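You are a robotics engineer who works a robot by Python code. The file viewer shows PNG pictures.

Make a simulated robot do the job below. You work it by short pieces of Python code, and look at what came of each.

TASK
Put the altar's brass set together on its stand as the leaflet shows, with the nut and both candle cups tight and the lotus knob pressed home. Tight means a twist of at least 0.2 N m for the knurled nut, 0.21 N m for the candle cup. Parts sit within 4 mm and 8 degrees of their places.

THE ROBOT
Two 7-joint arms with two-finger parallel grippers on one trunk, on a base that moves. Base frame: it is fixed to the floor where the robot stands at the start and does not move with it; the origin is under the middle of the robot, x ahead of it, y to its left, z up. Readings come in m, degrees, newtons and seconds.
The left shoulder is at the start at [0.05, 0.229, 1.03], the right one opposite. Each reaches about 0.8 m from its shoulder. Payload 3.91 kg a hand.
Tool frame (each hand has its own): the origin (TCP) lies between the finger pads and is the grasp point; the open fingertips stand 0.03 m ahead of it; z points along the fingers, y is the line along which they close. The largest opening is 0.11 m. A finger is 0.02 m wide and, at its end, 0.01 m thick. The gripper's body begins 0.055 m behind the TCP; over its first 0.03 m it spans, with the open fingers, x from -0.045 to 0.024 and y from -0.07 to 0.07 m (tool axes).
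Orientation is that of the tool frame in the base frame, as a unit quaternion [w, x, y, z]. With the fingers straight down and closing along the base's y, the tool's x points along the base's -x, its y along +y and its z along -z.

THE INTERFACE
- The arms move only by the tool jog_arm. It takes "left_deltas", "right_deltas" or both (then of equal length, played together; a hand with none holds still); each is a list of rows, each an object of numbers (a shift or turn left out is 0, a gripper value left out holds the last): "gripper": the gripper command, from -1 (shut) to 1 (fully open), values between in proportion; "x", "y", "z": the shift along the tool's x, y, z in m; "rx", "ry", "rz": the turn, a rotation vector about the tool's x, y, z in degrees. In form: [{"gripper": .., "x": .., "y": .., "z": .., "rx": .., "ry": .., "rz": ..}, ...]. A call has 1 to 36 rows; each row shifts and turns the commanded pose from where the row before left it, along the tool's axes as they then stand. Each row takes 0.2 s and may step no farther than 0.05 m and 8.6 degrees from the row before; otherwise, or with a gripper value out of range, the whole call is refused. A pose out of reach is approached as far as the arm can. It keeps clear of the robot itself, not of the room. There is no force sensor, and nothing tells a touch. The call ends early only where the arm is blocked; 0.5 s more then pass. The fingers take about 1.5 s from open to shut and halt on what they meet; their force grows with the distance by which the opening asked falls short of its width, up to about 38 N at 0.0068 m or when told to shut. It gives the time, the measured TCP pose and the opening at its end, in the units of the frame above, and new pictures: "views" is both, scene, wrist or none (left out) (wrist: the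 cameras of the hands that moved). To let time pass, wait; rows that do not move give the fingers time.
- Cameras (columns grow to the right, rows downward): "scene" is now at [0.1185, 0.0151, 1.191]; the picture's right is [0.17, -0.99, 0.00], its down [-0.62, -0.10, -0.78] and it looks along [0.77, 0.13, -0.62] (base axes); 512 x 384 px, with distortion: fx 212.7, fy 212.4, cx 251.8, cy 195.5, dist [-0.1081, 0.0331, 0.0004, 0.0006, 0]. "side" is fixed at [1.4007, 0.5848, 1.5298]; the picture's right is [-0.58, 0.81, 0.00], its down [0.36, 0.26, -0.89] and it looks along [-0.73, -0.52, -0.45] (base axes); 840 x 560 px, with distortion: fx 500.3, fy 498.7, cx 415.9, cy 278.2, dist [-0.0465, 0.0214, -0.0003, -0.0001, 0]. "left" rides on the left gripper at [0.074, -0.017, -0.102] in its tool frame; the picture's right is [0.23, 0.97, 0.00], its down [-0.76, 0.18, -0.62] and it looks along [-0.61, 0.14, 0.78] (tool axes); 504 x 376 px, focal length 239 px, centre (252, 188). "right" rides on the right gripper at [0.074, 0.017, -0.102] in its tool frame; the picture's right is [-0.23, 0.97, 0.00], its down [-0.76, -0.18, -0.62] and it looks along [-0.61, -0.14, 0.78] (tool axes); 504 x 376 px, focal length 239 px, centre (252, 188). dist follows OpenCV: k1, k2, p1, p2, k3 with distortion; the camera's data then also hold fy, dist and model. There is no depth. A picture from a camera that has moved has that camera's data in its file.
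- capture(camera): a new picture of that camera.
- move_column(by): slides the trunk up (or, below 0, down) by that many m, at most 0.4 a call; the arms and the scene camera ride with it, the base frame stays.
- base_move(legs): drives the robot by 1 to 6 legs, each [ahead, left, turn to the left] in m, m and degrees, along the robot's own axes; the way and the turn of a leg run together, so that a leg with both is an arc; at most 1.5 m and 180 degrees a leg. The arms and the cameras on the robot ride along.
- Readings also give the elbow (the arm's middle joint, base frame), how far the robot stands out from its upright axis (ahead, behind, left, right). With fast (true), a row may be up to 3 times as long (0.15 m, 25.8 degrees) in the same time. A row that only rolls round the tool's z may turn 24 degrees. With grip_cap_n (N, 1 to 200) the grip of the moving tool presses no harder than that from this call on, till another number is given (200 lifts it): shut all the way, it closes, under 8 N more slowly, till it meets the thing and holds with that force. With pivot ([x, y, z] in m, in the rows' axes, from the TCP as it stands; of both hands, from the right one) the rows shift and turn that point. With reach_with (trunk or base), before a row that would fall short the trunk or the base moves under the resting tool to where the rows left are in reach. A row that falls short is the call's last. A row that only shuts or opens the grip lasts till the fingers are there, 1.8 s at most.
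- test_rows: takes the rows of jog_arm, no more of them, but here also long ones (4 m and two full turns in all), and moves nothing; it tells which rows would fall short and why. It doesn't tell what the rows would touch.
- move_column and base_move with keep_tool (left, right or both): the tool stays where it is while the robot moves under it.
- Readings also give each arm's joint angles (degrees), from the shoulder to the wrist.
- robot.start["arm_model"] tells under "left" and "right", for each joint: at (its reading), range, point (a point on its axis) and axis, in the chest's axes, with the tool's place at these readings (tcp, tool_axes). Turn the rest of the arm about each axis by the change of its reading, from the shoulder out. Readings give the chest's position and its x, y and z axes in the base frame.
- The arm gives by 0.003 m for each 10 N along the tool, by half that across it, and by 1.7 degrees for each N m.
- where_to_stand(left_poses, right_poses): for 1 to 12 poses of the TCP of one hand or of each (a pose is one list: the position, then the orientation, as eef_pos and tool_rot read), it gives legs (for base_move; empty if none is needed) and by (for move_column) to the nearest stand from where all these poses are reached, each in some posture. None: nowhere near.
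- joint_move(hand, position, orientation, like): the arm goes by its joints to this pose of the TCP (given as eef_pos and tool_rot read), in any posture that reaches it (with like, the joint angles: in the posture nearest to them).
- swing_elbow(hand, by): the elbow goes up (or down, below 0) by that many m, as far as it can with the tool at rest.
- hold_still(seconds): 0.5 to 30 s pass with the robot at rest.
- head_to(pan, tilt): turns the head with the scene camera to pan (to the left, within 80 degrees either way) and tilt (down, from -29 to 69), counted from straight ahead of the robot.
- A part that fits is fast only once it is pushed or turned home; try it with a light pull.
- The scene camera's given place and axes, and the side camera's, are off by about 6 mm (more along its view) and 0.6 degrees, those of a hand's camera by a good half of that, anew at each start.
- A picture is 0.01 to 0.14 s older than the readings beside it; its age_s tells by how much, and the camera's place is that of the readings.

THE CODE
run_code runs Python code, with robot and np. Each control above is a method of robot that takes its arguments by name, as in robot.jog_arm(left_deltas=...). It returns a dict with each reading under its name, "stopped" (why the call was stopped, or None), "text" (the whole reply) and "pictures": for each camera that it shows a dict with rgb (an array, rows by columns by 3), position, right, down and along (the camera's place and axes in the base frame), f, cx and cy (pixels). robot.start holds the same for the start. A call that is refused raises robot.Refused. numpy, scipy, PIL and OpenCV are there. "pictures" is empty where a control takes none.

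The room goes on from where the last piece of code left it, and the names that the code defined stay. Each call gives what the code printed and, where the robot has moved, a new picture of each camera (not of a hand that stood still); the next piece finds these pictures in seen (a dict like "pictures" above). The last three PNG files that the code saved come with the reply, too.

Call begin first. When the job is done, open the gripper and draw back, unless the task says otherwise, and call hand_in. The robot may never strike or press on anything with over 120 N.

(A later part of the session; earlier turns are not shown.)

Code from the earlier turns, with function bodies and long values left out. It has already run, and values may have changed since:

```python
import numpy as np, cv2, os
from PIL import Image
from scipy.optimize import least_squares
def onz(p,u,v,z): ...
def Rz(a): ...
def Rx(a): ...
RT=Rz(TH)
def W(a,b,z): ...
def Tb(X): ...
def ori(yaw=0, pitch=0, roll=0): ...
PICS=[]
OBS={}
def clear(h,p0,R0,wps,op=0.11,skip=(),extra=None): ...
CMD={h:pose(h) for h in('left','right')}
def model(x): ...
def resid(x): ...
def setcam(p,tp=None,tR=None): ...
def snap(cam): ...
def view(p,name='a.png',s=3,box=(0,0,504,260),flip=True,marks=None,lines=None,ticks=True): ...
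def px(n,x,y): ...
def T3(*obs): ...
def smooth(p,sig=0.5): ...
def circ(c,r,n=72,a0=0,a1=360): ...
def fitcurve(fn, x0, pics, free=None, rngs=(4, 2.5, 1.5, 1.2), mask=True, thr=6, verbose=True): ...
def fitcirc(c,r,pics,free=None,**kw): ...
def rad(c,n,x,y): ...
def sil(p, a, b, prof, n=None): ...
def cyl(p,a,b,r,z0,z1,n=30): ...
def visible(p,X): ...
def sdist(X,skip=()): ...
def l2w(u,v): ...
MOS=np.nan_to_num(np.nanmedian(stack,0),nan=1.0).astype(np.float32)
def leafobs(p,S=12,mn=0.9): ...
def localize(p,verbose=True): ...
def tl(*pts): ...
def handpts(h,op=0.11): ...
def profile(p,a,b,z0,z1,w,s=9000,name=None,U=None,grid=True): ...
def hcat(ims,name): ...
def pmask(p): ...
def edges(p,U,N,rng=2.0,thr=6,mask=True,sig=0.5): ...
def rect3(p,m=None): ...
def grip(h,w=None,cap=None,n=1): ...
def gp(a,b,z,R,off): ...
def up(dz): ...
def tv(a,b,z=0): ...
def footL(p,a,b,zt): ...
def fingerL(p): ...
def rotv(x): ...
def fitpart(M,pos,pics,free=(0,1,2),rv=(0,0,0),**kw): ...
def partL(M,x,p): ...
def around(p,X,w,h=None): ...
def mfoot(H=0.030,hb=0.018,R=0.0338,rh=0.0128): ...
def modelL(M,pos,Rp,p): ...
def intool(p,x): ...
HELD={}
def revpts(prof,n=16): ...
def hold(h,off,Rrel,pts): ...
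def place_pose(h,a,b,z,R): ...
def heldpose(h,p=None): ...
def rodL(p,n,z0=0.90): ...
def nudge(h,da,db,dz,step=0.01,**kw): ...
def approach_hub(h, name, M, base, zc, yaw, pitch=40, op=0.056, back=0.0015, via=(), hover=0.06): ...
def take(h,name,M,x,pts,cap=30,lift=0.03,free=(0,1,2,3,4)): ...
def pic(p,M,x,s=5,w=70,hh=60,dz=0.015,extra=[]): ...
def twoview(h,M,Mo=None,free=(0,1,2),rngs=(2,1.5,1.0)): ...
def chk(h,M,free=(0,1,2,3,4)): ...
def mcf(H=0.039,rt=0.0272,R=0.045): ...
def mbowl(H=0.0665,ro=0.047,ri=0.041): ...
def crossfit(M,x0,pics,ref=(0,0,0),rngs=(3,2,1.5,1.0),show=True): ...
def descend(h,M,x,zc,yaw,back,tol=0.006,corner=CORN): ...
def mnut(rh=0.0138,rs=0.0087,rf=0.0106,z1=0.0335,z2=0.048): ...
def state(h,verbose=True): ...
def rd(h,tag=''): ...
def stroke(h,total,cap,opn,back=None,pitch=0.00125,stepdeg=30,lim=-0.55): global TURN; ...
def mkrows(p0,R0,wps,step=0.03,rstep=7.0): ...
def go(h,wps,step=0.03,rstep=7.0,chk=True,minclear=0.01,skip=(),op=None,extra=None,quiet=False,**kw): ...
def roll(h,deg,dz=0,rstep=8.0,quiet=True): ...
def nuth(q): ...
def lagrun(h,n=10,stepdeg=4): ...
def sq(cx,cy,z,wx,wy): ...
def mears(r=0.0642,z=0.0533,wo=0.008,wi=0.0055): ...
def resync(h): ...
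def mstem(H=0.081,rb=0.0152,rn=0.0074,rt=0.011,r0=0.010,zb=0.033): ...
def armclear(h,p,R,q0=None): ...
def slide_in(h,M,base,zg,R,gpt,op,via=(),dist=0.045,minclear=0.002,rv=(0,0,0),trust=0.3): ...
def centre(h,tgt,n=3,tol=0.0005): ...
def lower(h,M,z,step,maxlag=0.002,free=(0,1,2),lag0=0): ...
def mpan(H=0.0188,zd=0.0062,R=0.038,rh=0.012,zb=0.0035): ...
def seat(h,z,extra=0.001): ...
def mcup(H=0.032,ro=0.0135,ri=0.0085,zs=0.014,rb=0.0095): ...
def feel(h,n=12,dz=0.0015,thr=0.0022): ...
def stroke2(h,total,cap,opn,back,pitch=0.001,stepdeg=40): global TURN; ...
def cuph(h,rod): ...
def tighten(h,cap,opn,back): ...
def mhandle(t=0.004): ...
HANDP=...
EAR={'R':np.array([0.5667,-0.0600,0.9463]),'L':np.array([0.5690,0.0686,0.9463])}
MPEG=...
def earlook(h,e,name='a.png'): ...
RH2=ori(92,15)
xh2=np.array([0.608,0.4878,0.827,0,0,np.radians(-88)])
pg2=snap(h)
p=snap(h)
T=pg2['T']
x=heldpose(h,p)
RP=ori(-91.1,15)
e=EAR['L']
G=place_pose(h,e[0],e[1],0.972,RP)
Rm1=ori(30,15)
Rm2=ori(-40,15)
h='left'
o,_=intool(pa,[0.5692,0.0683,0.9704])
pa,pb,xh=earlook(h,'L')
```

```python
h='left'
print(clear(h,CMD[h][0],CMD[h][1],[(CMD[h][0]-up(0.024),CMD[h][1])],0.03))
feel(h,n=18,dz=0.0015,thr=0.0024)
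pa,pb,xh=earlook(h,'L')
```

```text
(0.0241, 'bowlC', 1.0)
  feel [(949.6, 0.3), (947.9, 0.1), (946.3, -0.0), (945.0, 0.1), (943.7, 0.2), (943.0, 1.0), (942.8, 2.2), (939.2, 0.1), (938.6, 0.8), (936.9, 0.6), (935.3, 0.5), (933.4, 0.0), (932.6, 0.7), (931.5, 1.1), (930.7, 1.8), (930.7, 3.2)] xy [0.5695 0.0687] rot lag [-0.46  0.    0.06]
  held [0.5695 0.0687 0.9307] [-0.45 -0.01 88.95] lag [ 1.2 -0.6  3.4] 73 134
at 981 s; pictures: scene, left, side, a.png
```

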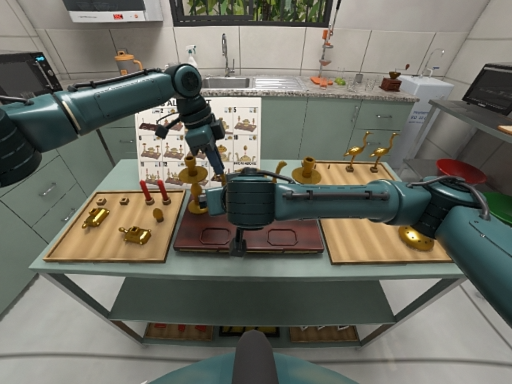

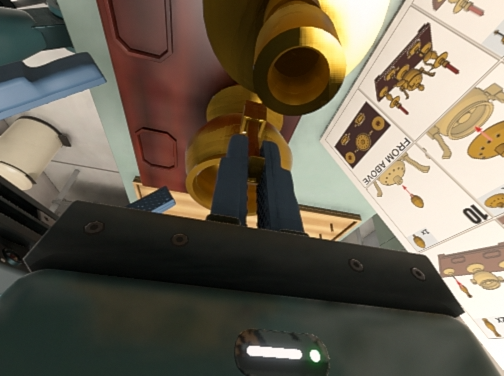

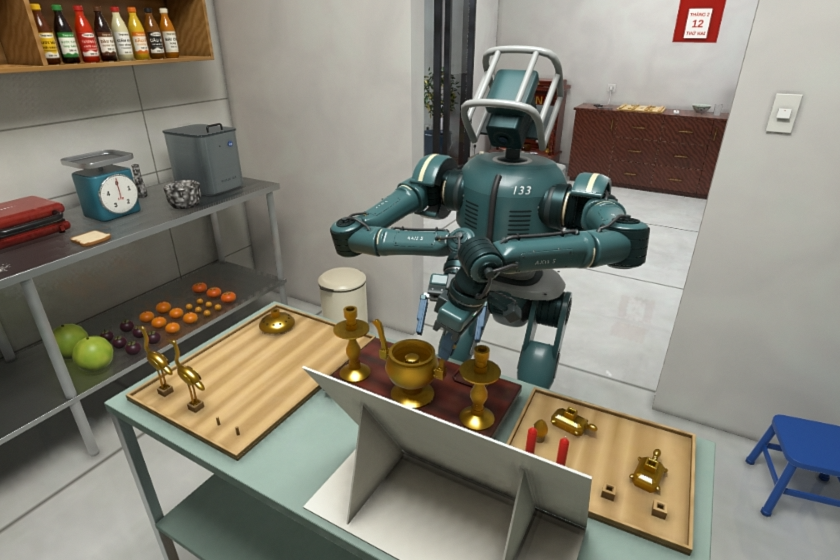

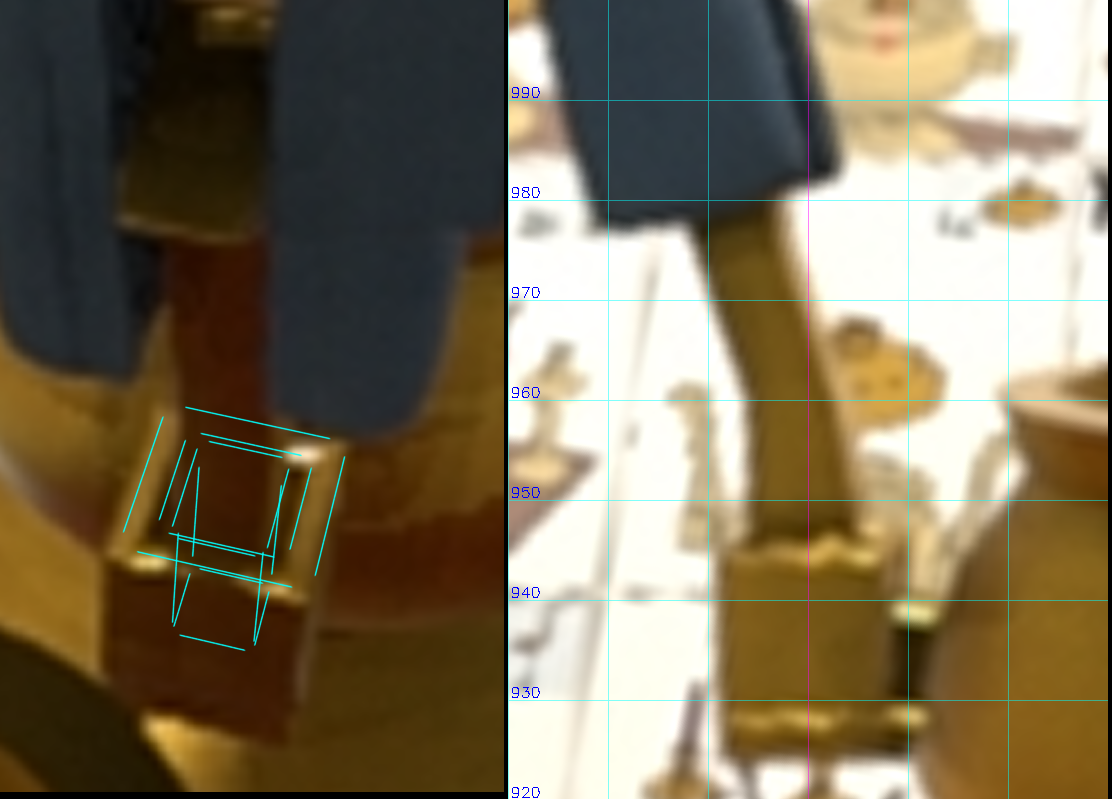

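```python
h='left'
nudge(h,0,0,0.002,step=0.001)
grip(h,0.03)
nudge(h,0,0,0.055,step=0.01)
OBS['handL']=(0.569,0.0745,0.012,0.93,1.003); OBS['handL_t']=(0.5692,0.0875,0.011,0.995,1.011)
pb=snap('right'); localize(pb,False); i1=profile(pb,EAR['L'][0]-0.004,EAR['L'][1],0.92,1.02,0.035,s=8000,U=(0,-1,0))
Image.fromarray(i1).save('a.png')
M_=np.nan_to_num(MOS); print(M_.min(),M_.max()); lo_,hi_=np.percentile(M_,[1,99])
Image.fromarray(cv2.resize(np.clip((M_-lo_)/(hi_-lo_)*255,0,255).astype(np.uint8),None,fx=1.8,fy=1.8,interpolation=cv2.INTER_CUBIC)).save('m.png')
```

```text
left at [0.5689 0.0858 1.0076] err [ 0.4 -0.3  0.2] [-0.5  0.   0.1] q [ 99  23 -94  67 109 -82 -48] op 0.008 
left opening 0.0298
left at [0.5686 0.0844 1.0623] err [ 0.1 -1.7 -0.1] [0.  0.1 0.1] q [104  21 -93  63 112 -88 -48] op 0.0298 
0.15491447 1.0
at 984 s; pictures: scene, left, side, a.png, m.png
```

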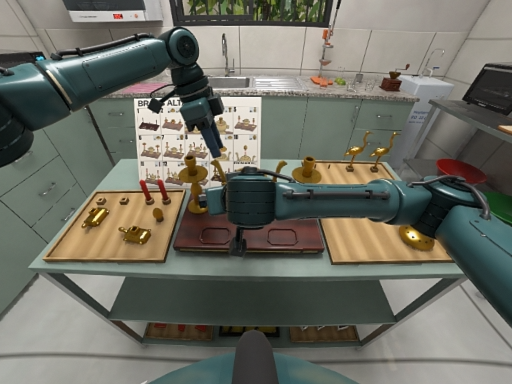

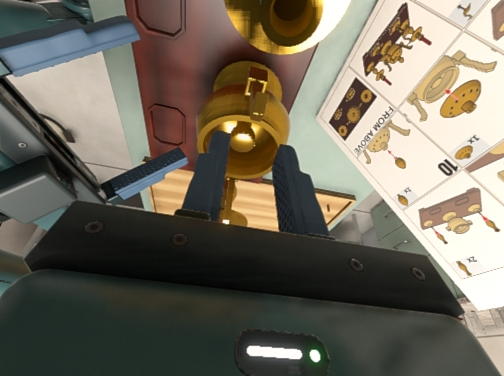

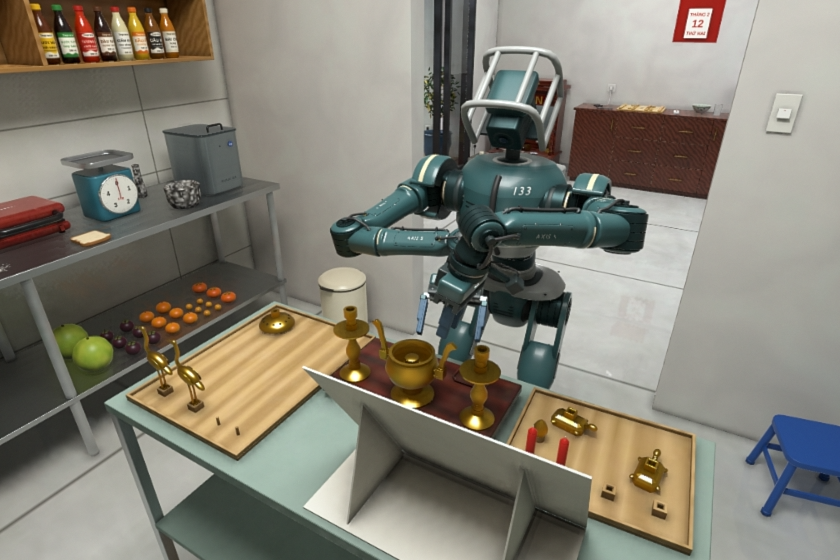

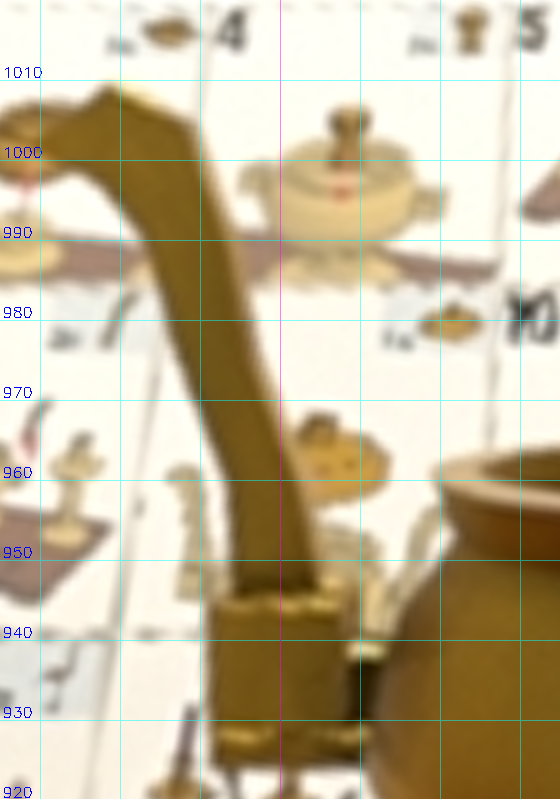

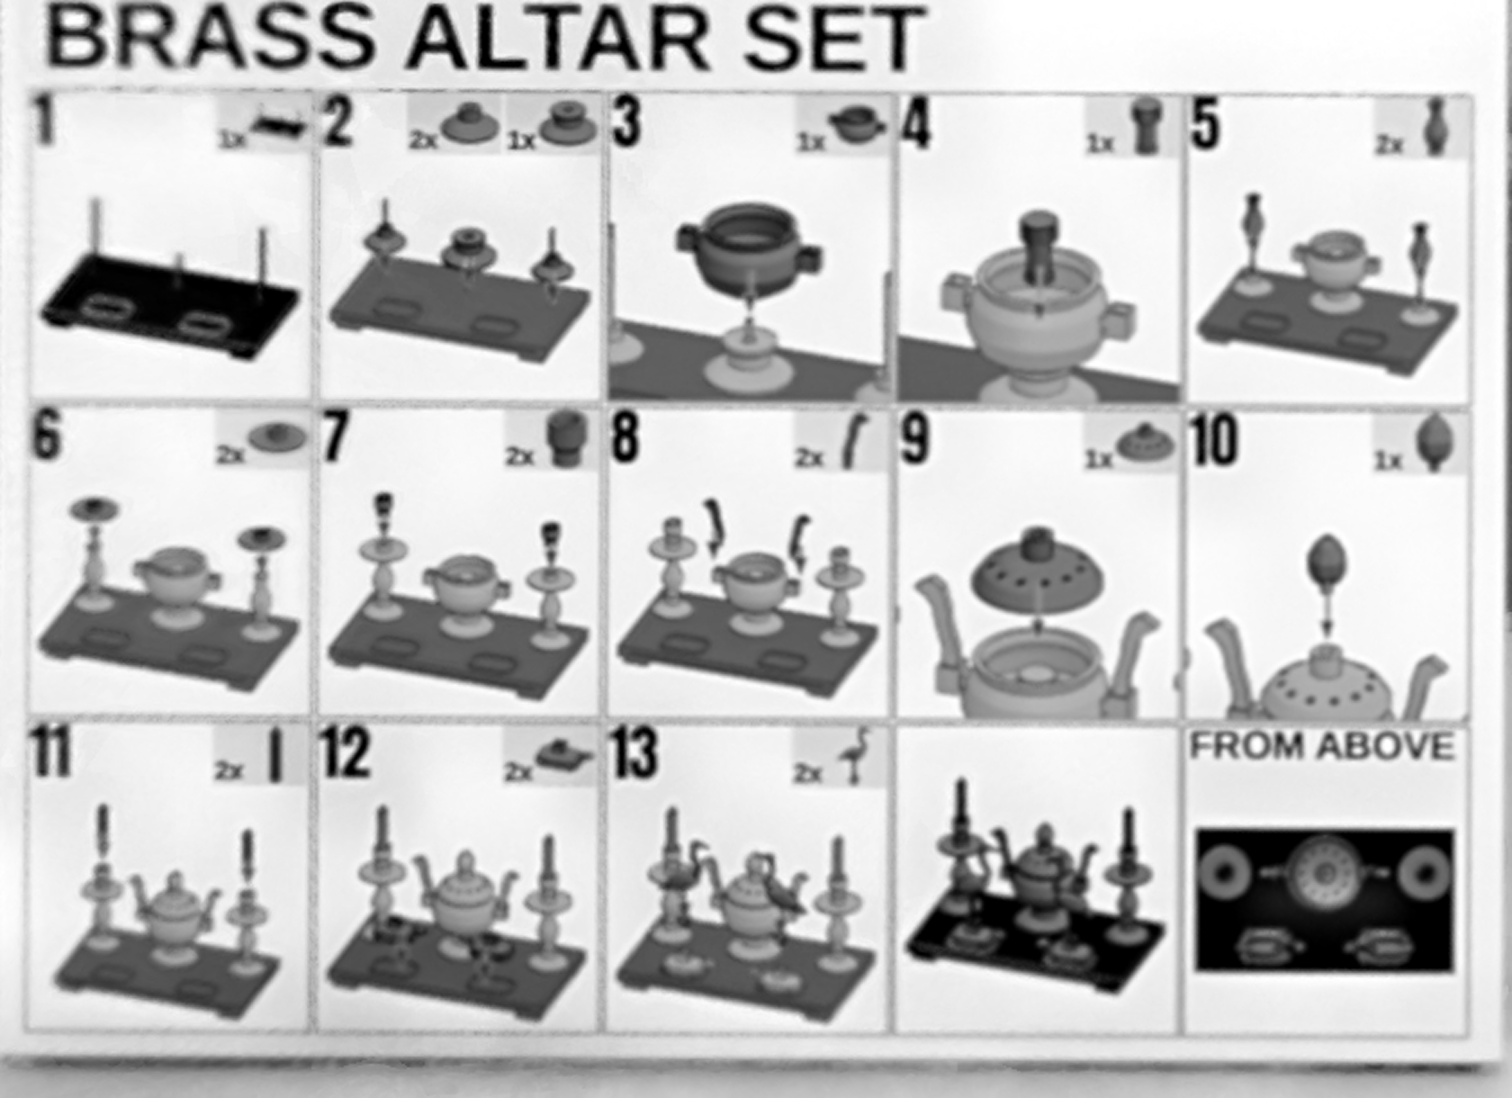

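```python
go('left',[(W(0.56,0.12,1.11),ori(-75,25))])
grip('left',0.11)
h='right'
LID=np.array([0.4702,-0.4625,0.827])
for P_,R in [((0.47,-0.4625,0.89),ori(0,0)),((0.47,-0.4625,0.89),ori(60,0)),((0.568,0.004,1.02),ori(90,0)),((0.568,0.004,1.07),ori(90,0)),((0.568,0.004,1.07),ori(75,10))]:
    print(P_,armclear(h,W(*P_),R))
go(h,[(W(0.455,-0.02,1.04),ori(10,45)),(W(0.47,-0.30,1.04),ori(10,35)),(W(0.47,-0.455,0.91),ori(10,35))])
l1=snap(h); localize(l1)
Image.fromarray(profile(l1,LID[0],LID[1],0.81,0.89,0.06,s=8000)).save('a.png')
```

```text
left at [0.559  0.1212 1.1102] err [-1.   1.2  0.2] [-0.1 -0.1  0.3] q [107  33 -90  74 115 -81 -32] op 0.0298 (0.0201, 'handL_t', 0.0)
left opening 0.1093
(0.47, -0.4625, 0.89) (array([ 69,  68, -71,  83,  83, -88,  13]), np.float64(0.0), [(np.float64(0.253), 'table'), (np.float64(0.151), 'lid')])
(0.47, -0.4625, 0.89) (array([ 70,  69, -73,  83,  83, -88, -47]), np.float64(0.0), [(np.float64(0.255), 'table'), (np.float64(0.151), 'lid')])
(0.568, 0.004, 1.02) (array([  94,   -1,  -81,   47,   87, -100,  -42]), np.float64(0.0), [(np.float64(0.185), 'cupR'), (np.float64(0.137), 'handR_t')])
(0.568, 0.004, 1.07) (array([  96,   -4,  -70,   42,   79, -108,  -44]), np.float64(0.0), [(np.float64(0.192), 'cupR'), (np.float64(0.169), 'cupR')])
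(0.568, 0.004, 1.07) (array([ 96,   4, -74,  53,  89, -98, -25]), np.float64(0.0), [(np.float64(0.2), 'cupR'), (np.float64(0.164), 'cupR')])
right at [ 0.4711 -0.4541  0.9094] err [ 1.1  0.8 -0.6] [-0.1 -0.   0.1] q [ 56  88 -68 104  81 -44   9] op 0.1099 (0.0144, 'bowlC', 0.0)
  loc 340 no leaflet 0
at 991 s; pictures: scene, right, left, side, a.png
```

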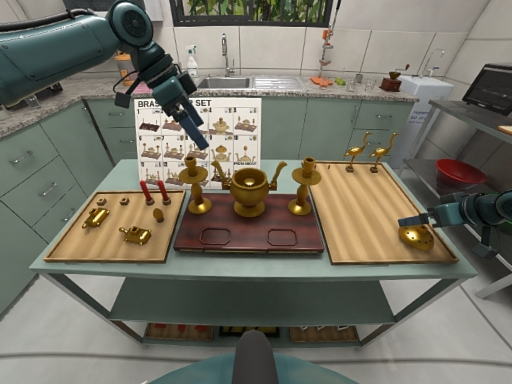

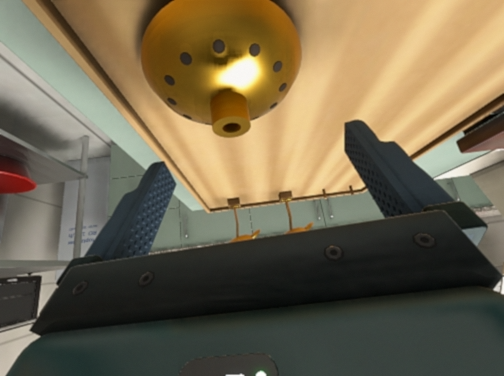

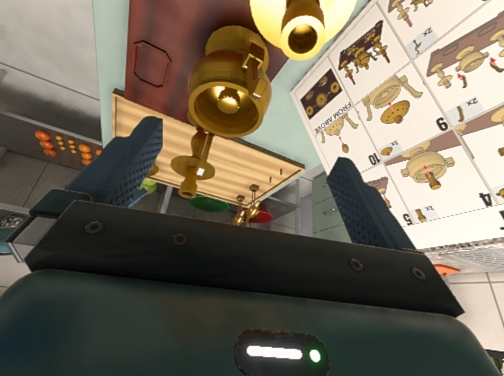

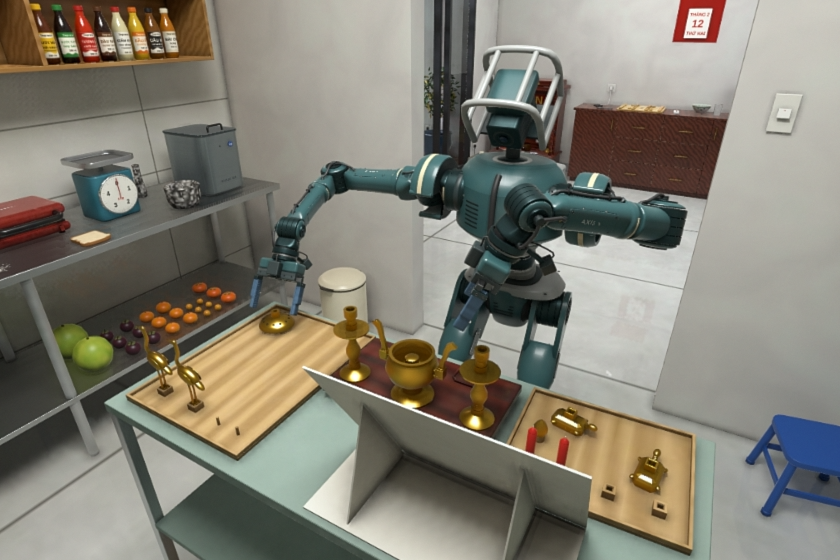

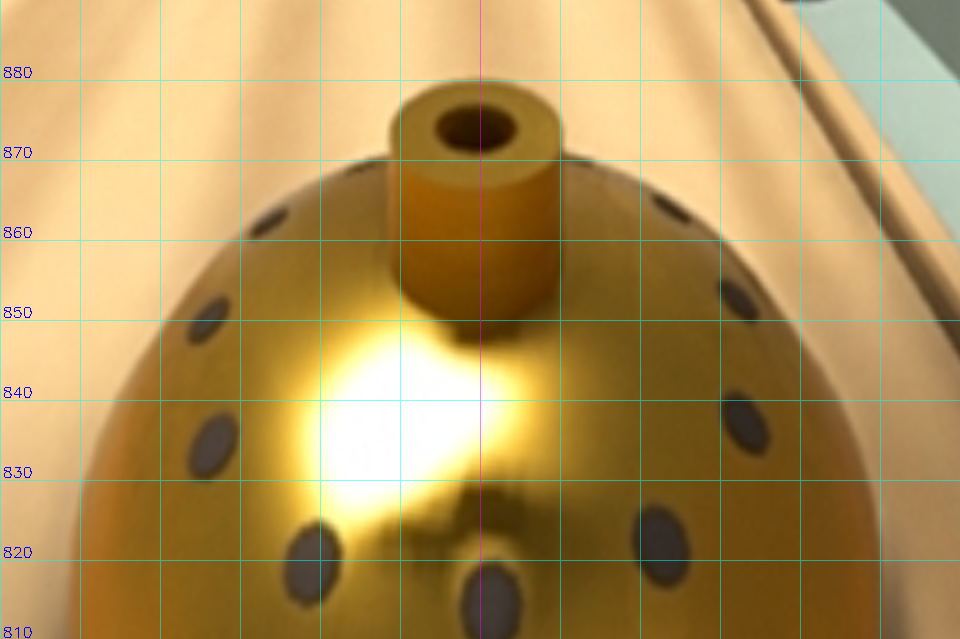

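```python
h='right'
RL=ori(60,0)
go(h,[(W(0.47,-0.46,0.93),ori(35,18)),(W(0.4702,-0.4625,0.915),RL)])
l2=snap(h); localize(l2)
def mlid(r1=0.0108,r2=0.005,zb=-0.017,Rr=0.048,zr=-0.04):
    return [('c',0,r1,180),('c',0,r2,180),('c',zb,r1,70),('s',[(zb+0.002,r1),(-0.002,r1)]),('c',zr,Rr,75)]
x=fitcurve(lambda x,p:modelL(mlid(*x[3:]),x[:3],np.eye(3),p),[0.4702,-0.4625,0.8735,0.0108,0.005,-0.017,0.048,-0.042],[l1,l2],rngs=(4,3,2,1.2))
xl=x[:3]; ML=mlid(*x[3:])
hcat([pic(l1,ML,xl,s=3,w=95,hh=90,dz=-0.025),pic(l2,ML,xl,s=3,w=95,hh=90,dz=-0.025)],'a.png')
# leaflet, from above
best=PICS[-4]
Image.fromarray(cv2.resize(np.clip((M_-lo_)/(hi_-lo_)*255,0,255).astype(np.uint8)[450:550,655:820],None,fx=6,fy=6,interpolation=cv2.INTER_CUBIC)).save('m.png')
```

```text
right at [ 0.4716 -0.461   0.9139] err [ 1.4  1.4 -1.1] [ 0.1 -0.1  0.3] q [ 71  69 -70  84  83 -92 -47] op 0.1099 (0.0264, 'lid_m', 0.0)
  loc 341 no leaflet 0
  fit [ 0.472  -0.4621  0.8729  0.011   0.0051 -0.0186  0.0471 -0.041 ] n 340 med px 0.23
at 993 s; pictures: scene, right, side, a.png, m.png
```

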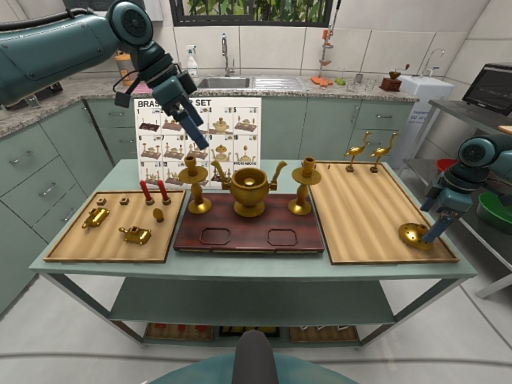

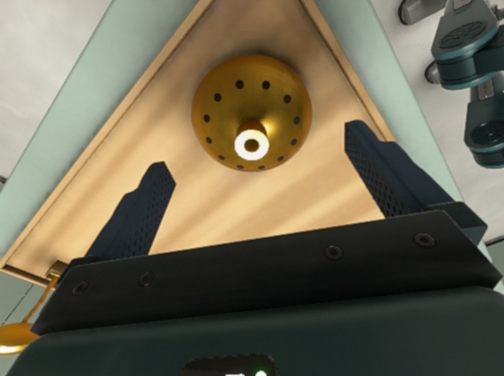

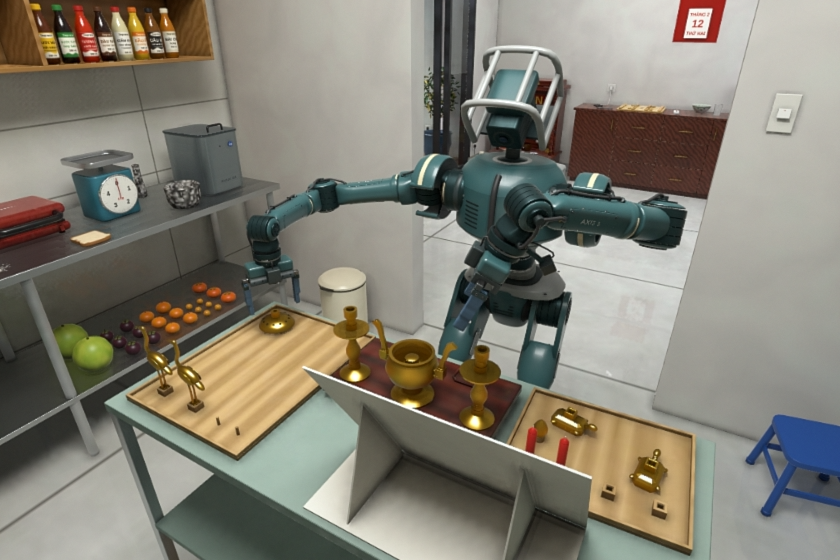

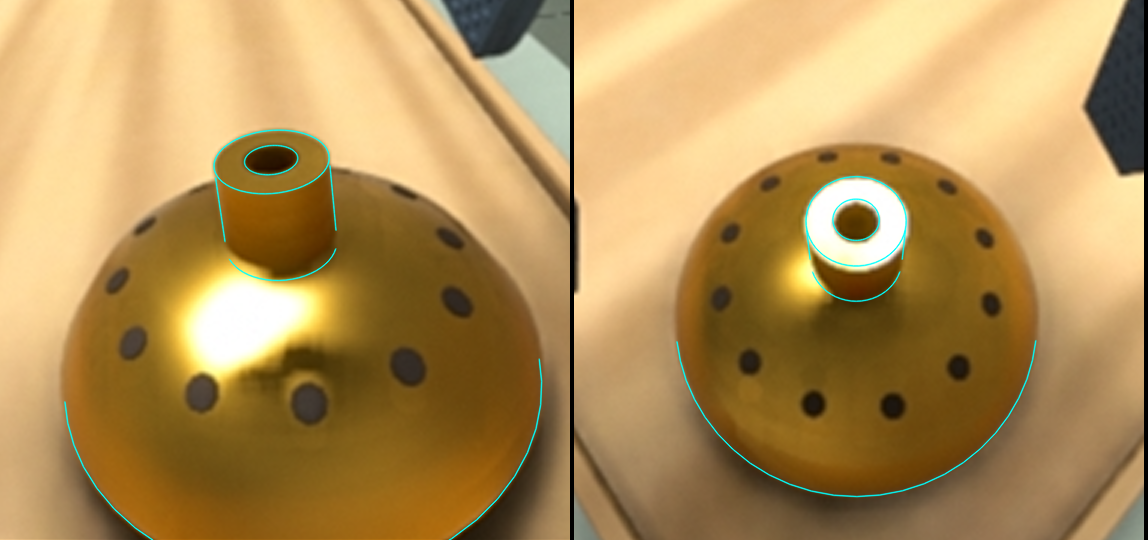

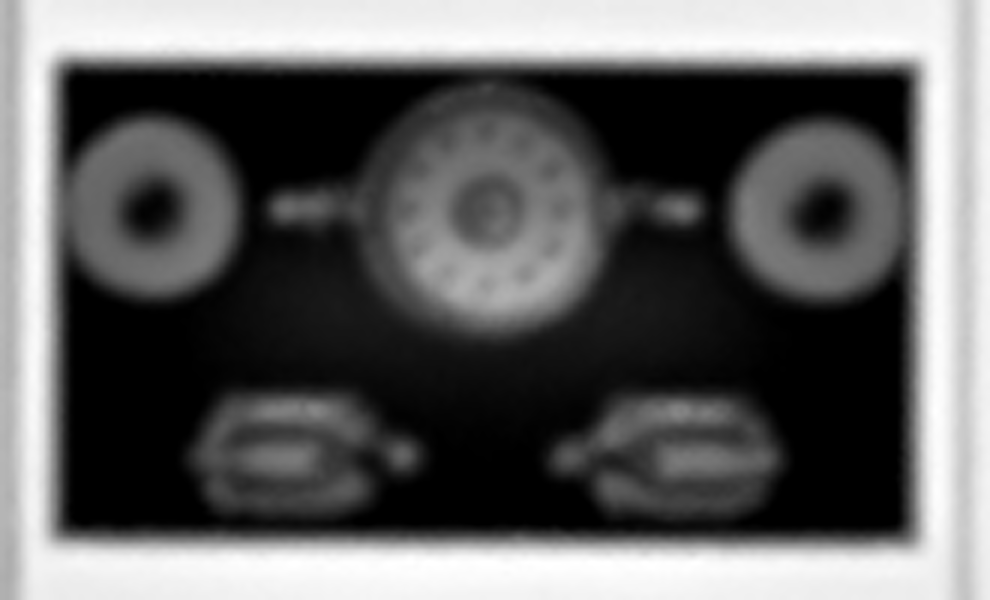

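```python
h='right'
view(l2,'z.png',s=3,box=around(l2,W(*xl)+up(-0.025),95,90)); os.remove('z.png')
P_=np.array([Tb(onz(*px('z',u-574,v),0.847)) for u,v in [(814,404),(893,406),(959,367),(991,304),(985,238),(750,362),(721,298),(731,233),(770,184),(947,187)]])
c_=least_squares(lambda c:np.hypot(*(P_[:,:2]-c[:2]).T)-c[2],[*xl[:2],0.03]).x
an=np.degrees(np.arctan2(P_[:,1]-c_[1],P_[:,0]-c_[0])); print(c_,np.round(an%30,1)); PH=np.degrees(np.angle(np.exp(1j*np.radians(an*12)).mean()))/12; print(PH)
grip(h,0.04)
x=fitpart(ML,xl,[l2]); tp=Tb(l2['T'][0])
d=np.array([x[0]-tp[0],x[1]-tp[1],0]); print(d)
nudge(h,d[0],d[1],0); nudge(h,0,0,(0.8729-0.0155+0.03)-Tb(CMD[h][0])[2]+0.001,step=0.006)
p=snap(h); x=fitpart(ML,xl,[p]); print('hub top in tool',np.round(intool(p,x)[0]*1000,1))
Image.fromarray(pic(p,ML,x,s=4,w=100,hh=90,dz=-0.02,extra=fingerL(p))).save('a.png')
```

```text
[ 0.4725 -0.4618  0.0336] [1.  1.  1.1 1.1 1.2 0.8 0.8 0.8 1.3 1. ]
1.0069232714252825
right opening 0.04
  part [ 0.4721 -0.462   0.8718] rot deg [0. 0. 0.]
[ 0.0005 -0.0009  0.    ]
right at [ 0.4704 -0.4617  0.912 ] err [-0.3  1.8 -3. ] [-0.  -0.  -0.1] q [ 71  69 -69  83  83 -92 -47] op 0.04 
right at [ 0.4711 -0.4626  0.8885] err [0.4 0.9 0.1] [-0.  -0.  -0.1] q [ 68  68 -70  82  82 -88 -47] op 0.04 
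  part [ 0.4712 -0.4615  0.8722] rot deg [0. 0. 0.]
hub top in tool [-1.1  0.4 16.3]
at 998 s; pictures: scene, right, side, a.png
```

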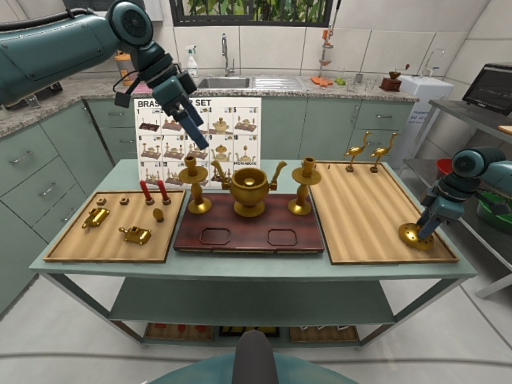

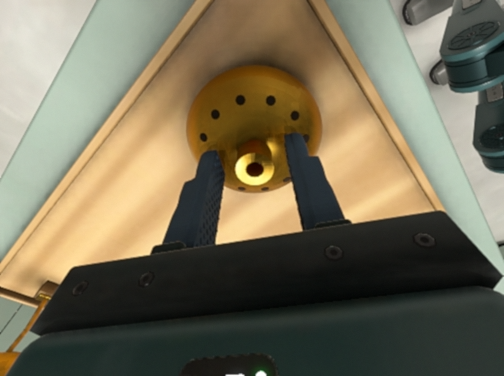

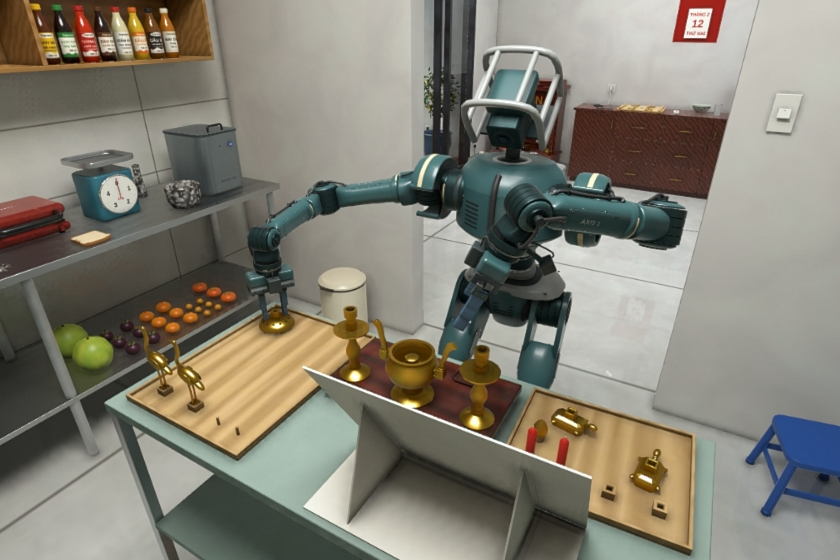

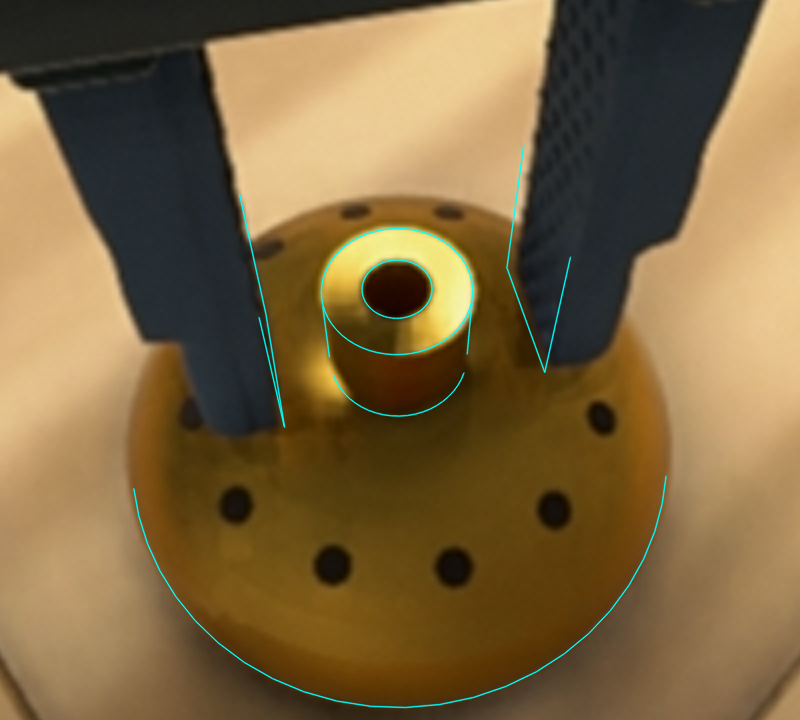

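```python
h='right'
f=Rz(60)@np.array([1,0,0.]); nudge(h,*(f*0.0008+[0,0,-0.0022]),step=0.002)
LIDP=revpts([(-0.046,0.039),(-0.0405,0.048),(-0.03,0.04),(-0.019,0.012),(0,0.011)],n=24)
p,y=take(h,'lid',ML,x[:3],LIDP,cap=30,lift=0.04)
Image.fromarray(pic(p,ML,y,s=4,w=100,hh=90,dz=-0.02,extra=fingerL(p))).save('a.png')
print([k for k in OBS if 'lid' in k])
```

```text
right at [ 0.4725 -0.4618  0.8864] err [1.4 0.9 0.2] [-0.  -0.  -0.1] q [ 68  68 -70  82  82 -88 -47] op 0.0404 
right opening 0.0218
right at [ 0.4701 -0.4628  0.9256] err [-0.9 -0.  -0.6] [ 0.1 -0.2  0. ] q [ 71  69 -68  84  83 -94 -47] op 0.0218 
  part [ 0.4747 -0.4587  0.9041] rot deg [-8.6   7.53  0.  ]
  off [-0.0058 -0.0019  0.0215]
[]
at 1001 s; pictures: scene, right, side, a.png
```

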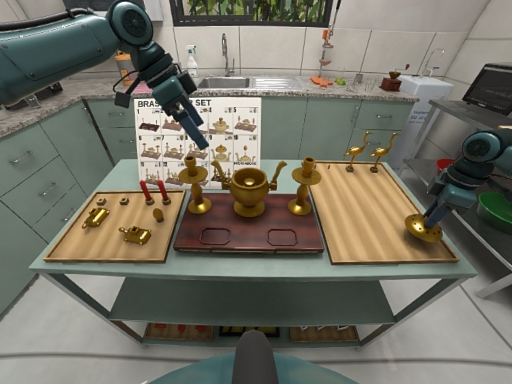

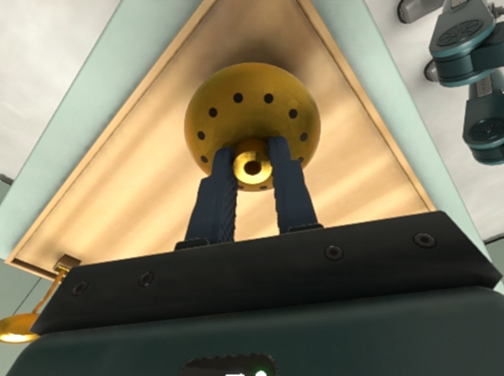

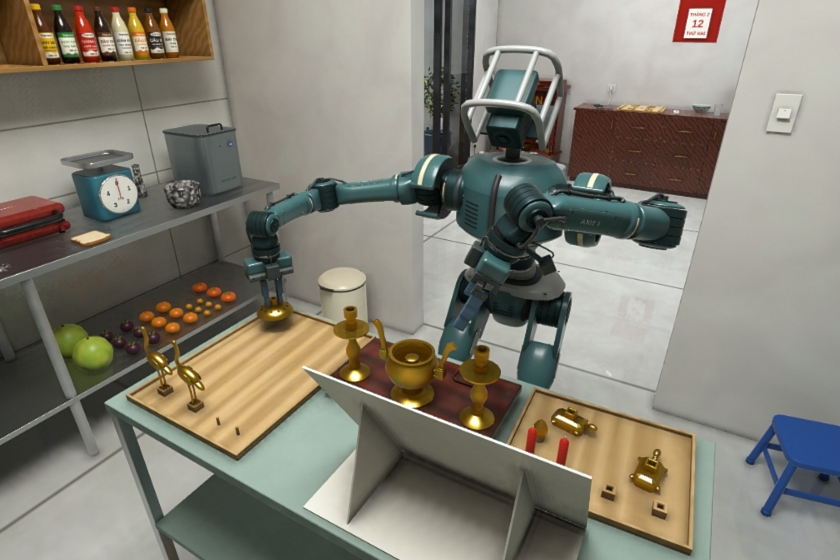

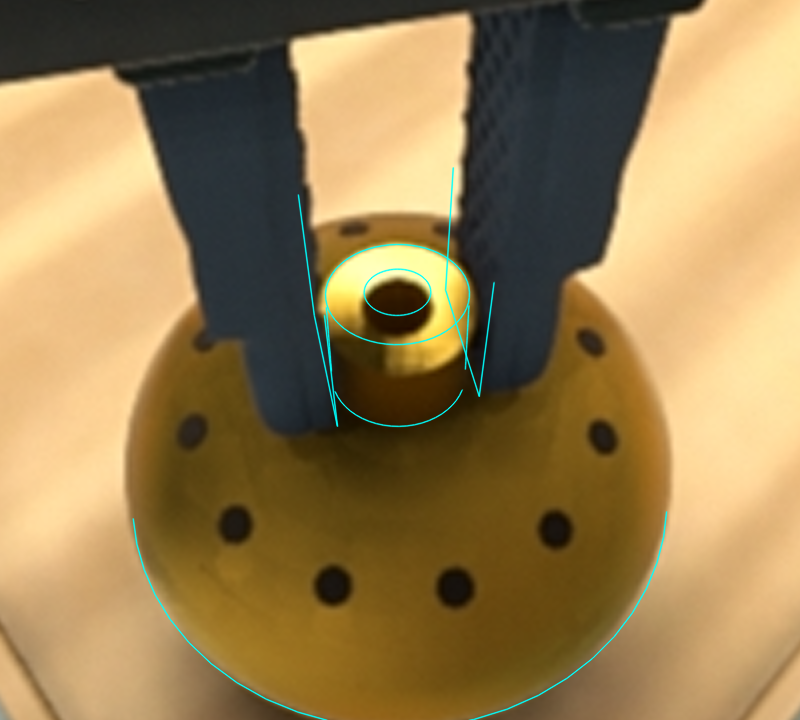

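```python
h='right'
x0=Tb(p['T'][0]+p['T'][1]@np.array([0,0,0.0142]))
y=fitpart(ML,x0,[p],rngs=(2,1.5,1.0)); o,_=intool(p,y); print(o)
hold(h,o,RL.T@RT,LIDP)
i0=pic(p,ML,y,s=3,w=90,hh=90,dz=-0.02)
print(armclear('left',W(0.47,0.05,0.99),ori(-22,52)))
go('left',[(W(0.48,0.12,1.10),ori(-50,40)),(W(0.465,0.055,1.0),ori(-22,52))],minclear=0.008)
BC=np.array([0.5679,0.0044,0.962]); RP=ori(58.3,0)
G=place_pose(h,BC[0],BC[1],1.035,RP); print(armclear(h,G,RP))
go(h,[(place_pose(h,0.49,-0.42,1.08,RL),RL),(place_pose(h,0.56,-0.15,1.085,RP),RP),(place_pose(h,BC[0],BC[1],1.08,RP),RP),(G,RP,0.015)],extra=HELD[h]['ex'],minclear=0.006)
pa=snap(h); localize(pa); pb=snap('left'); localize(pb); xh=heldpose(h,pa); print(xh)
hcat([i0,pic(pa,ML,xh,s=3,w=90,hh=90,dz=-0.03)],'a.png')
Image.fromarray(profile(pb,BC[0],BC[1],0.94,1.05,0.075,s=7000)).save('b.png')
```

```text
part [ 0.4703 -0.4634  0.9096] rot deg [0. 0. 0.]
[ 0.0006 -0.0004  0.016 ]
(array([ 80,  38, -85, 127,  34, -74,  72]), np.float64(0.0), [(np.float64(0.2), 'turB'), (np.float64(0.19), 'cupL')])
left at [0.466  0.0529 1.0017] err [ 1.  -2.1  1.7] [-0.2  0.1  0.1] q [  97   39 -101  128   38  -66   83] op 0.1093 (0.0352, 'panL_d', 1.87)
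(array([  95,   -3,  -73,   45,   81, -105,  -11]), np.float64(0.0), [(np.float64(0.187), 'cupR'), (np.float64(0.157), 'cupR')])
right at [0.5673 0.004  1.0507] err [-0.6 -1.1 -0.3] [-0.  -0.3  0.1] q [101  -2 -88  45  97 -99 -11] op 0.0218 (0.0109, 'handL', 4.0)
  loc 344 n 33 d mm [0.17 0.47 0.42] deg [ 0.   -0.02 -0.09] sd [0.24 0.17 0.19] res 0.04 true-cmd [-0.39 -0.62  0.11]
  loc 345 n 120 d mm [ 0.62  1.38 -0.83] deg [-0.04  0.06 -0.05] sd [0.12 0.12 0.16] res 0.05 true-cmd [ 1.58 -0.35  1.  ]
[ 0.5676  0.0038  1.0351 -0.     -0.0047 -0.0288]
at 1009 s; pictures: scene, right, left, side, a.png, b.png
```

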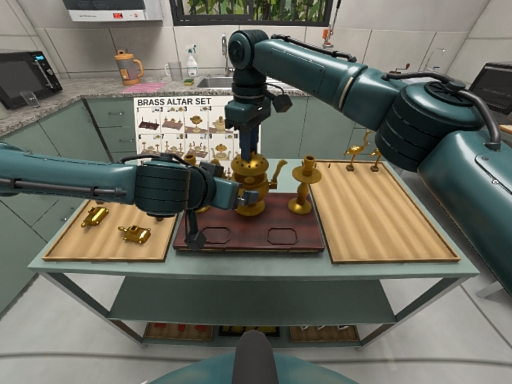

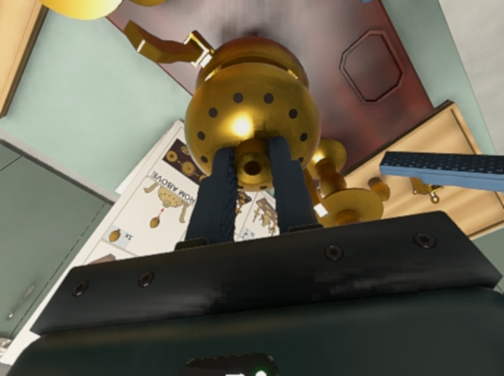

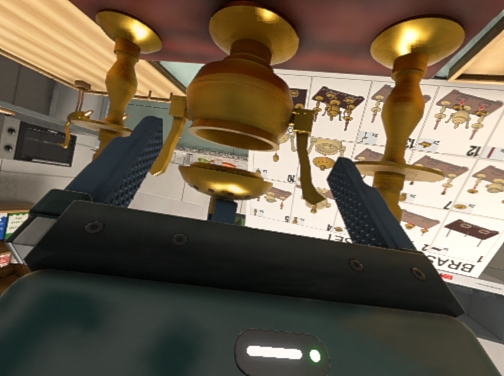

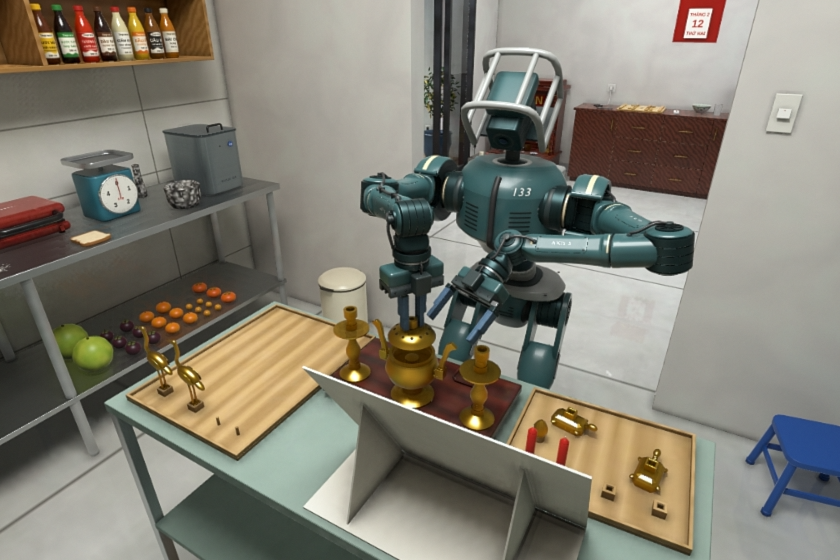

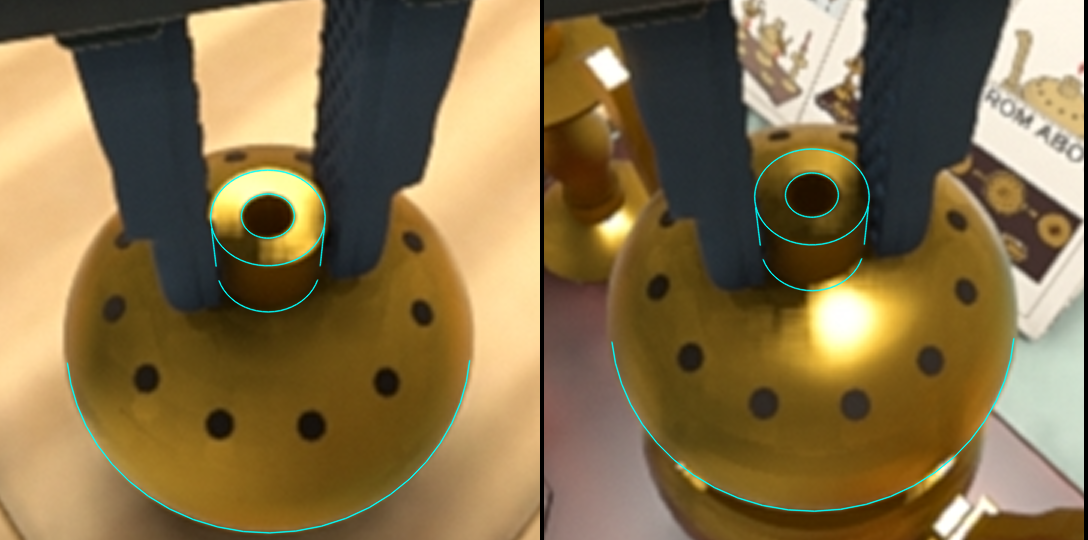

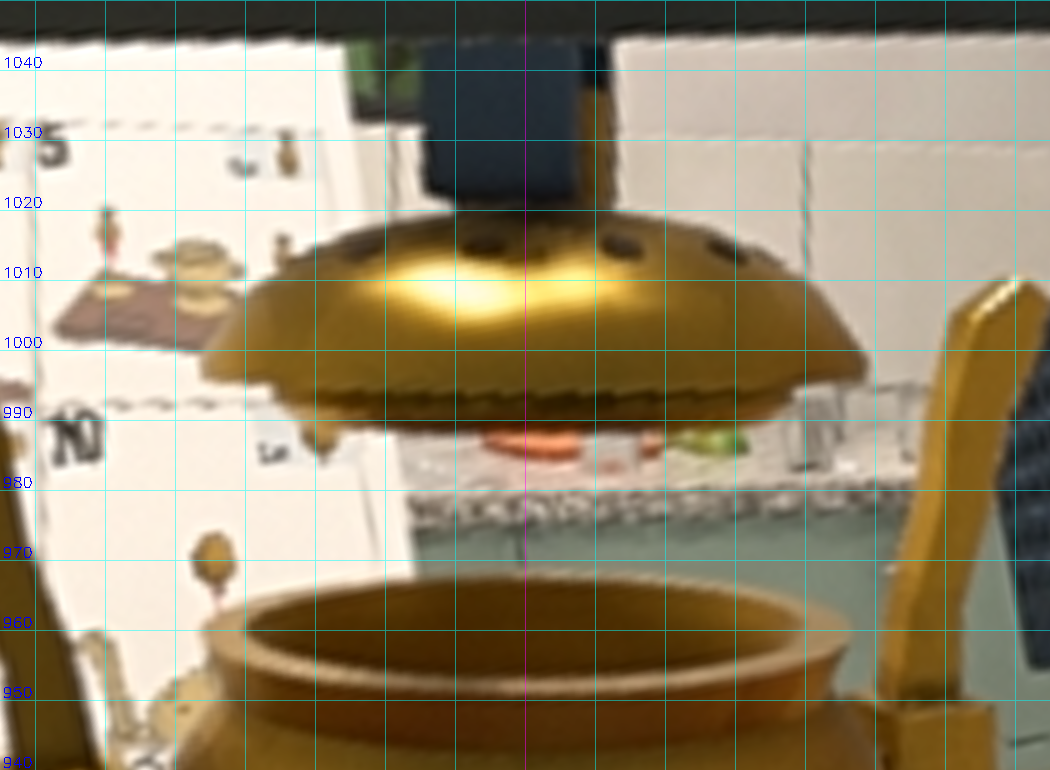

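```python
h='right'
xh=heldpose(h,pa); nudge(h,BC[0]-xh[0],BC[1]+0.0003-xh[1],1.011-xh[2],step=0.006)
centre(h,BC+[0,0.0003,0])
feel(h,n=11,dz=0.0015,thr=0.0022)
pb=snap('left'); localize(pb)
Image.fromarray(profile(pb,BC[0],BC[1],0.93,1.03,0.075,s=7000)).save('b.png')
```

```text
right at [0.5666 0.007  1.0264] err [-1.6  0.9 -0.5] [-0.1 -0.3  0.1] q [ 99  -1 -89  47  96 -97 -10] op 0.0218 
  held [0.5683 0.0055 1.0112] lag [-0.   0.2  0.3] rot lag [-0.09 -0.34  0.07] loc 29
  held [0.568  0.0055 1.0113] lag [0.  1.  0.4] rot lag [-0.02 -0.28  0.08] loc 29
  held [0.5682 0.0044 1.0112] lag [0.4 0.8 0.3] rot lag [-0.03 -0.3   0.06] loc 27
  feel [(1009.7, -0.0), (1008.2, -0.0), (1006.6, -0.1), (1005.3, 0.1), (1003.5, -0.2), (1002.4, 0.2), (1000.5, -0.2), (1000.6, 1.4), (1000.4, 2.7)] xy [0.5675 0.004 ] rot lag [ 0.08 -0.35  0.11]
  loc 359 n 123 d mm [ 0.46  1.46 -0.87] deg [-0.04  0.04 -0.06] sd [0.1  0.11 0.16] res 0.06 true-cmd [ 1.43 -0.27  0.97]
at 1016 s; pictures: scene, right, side, b.png
```

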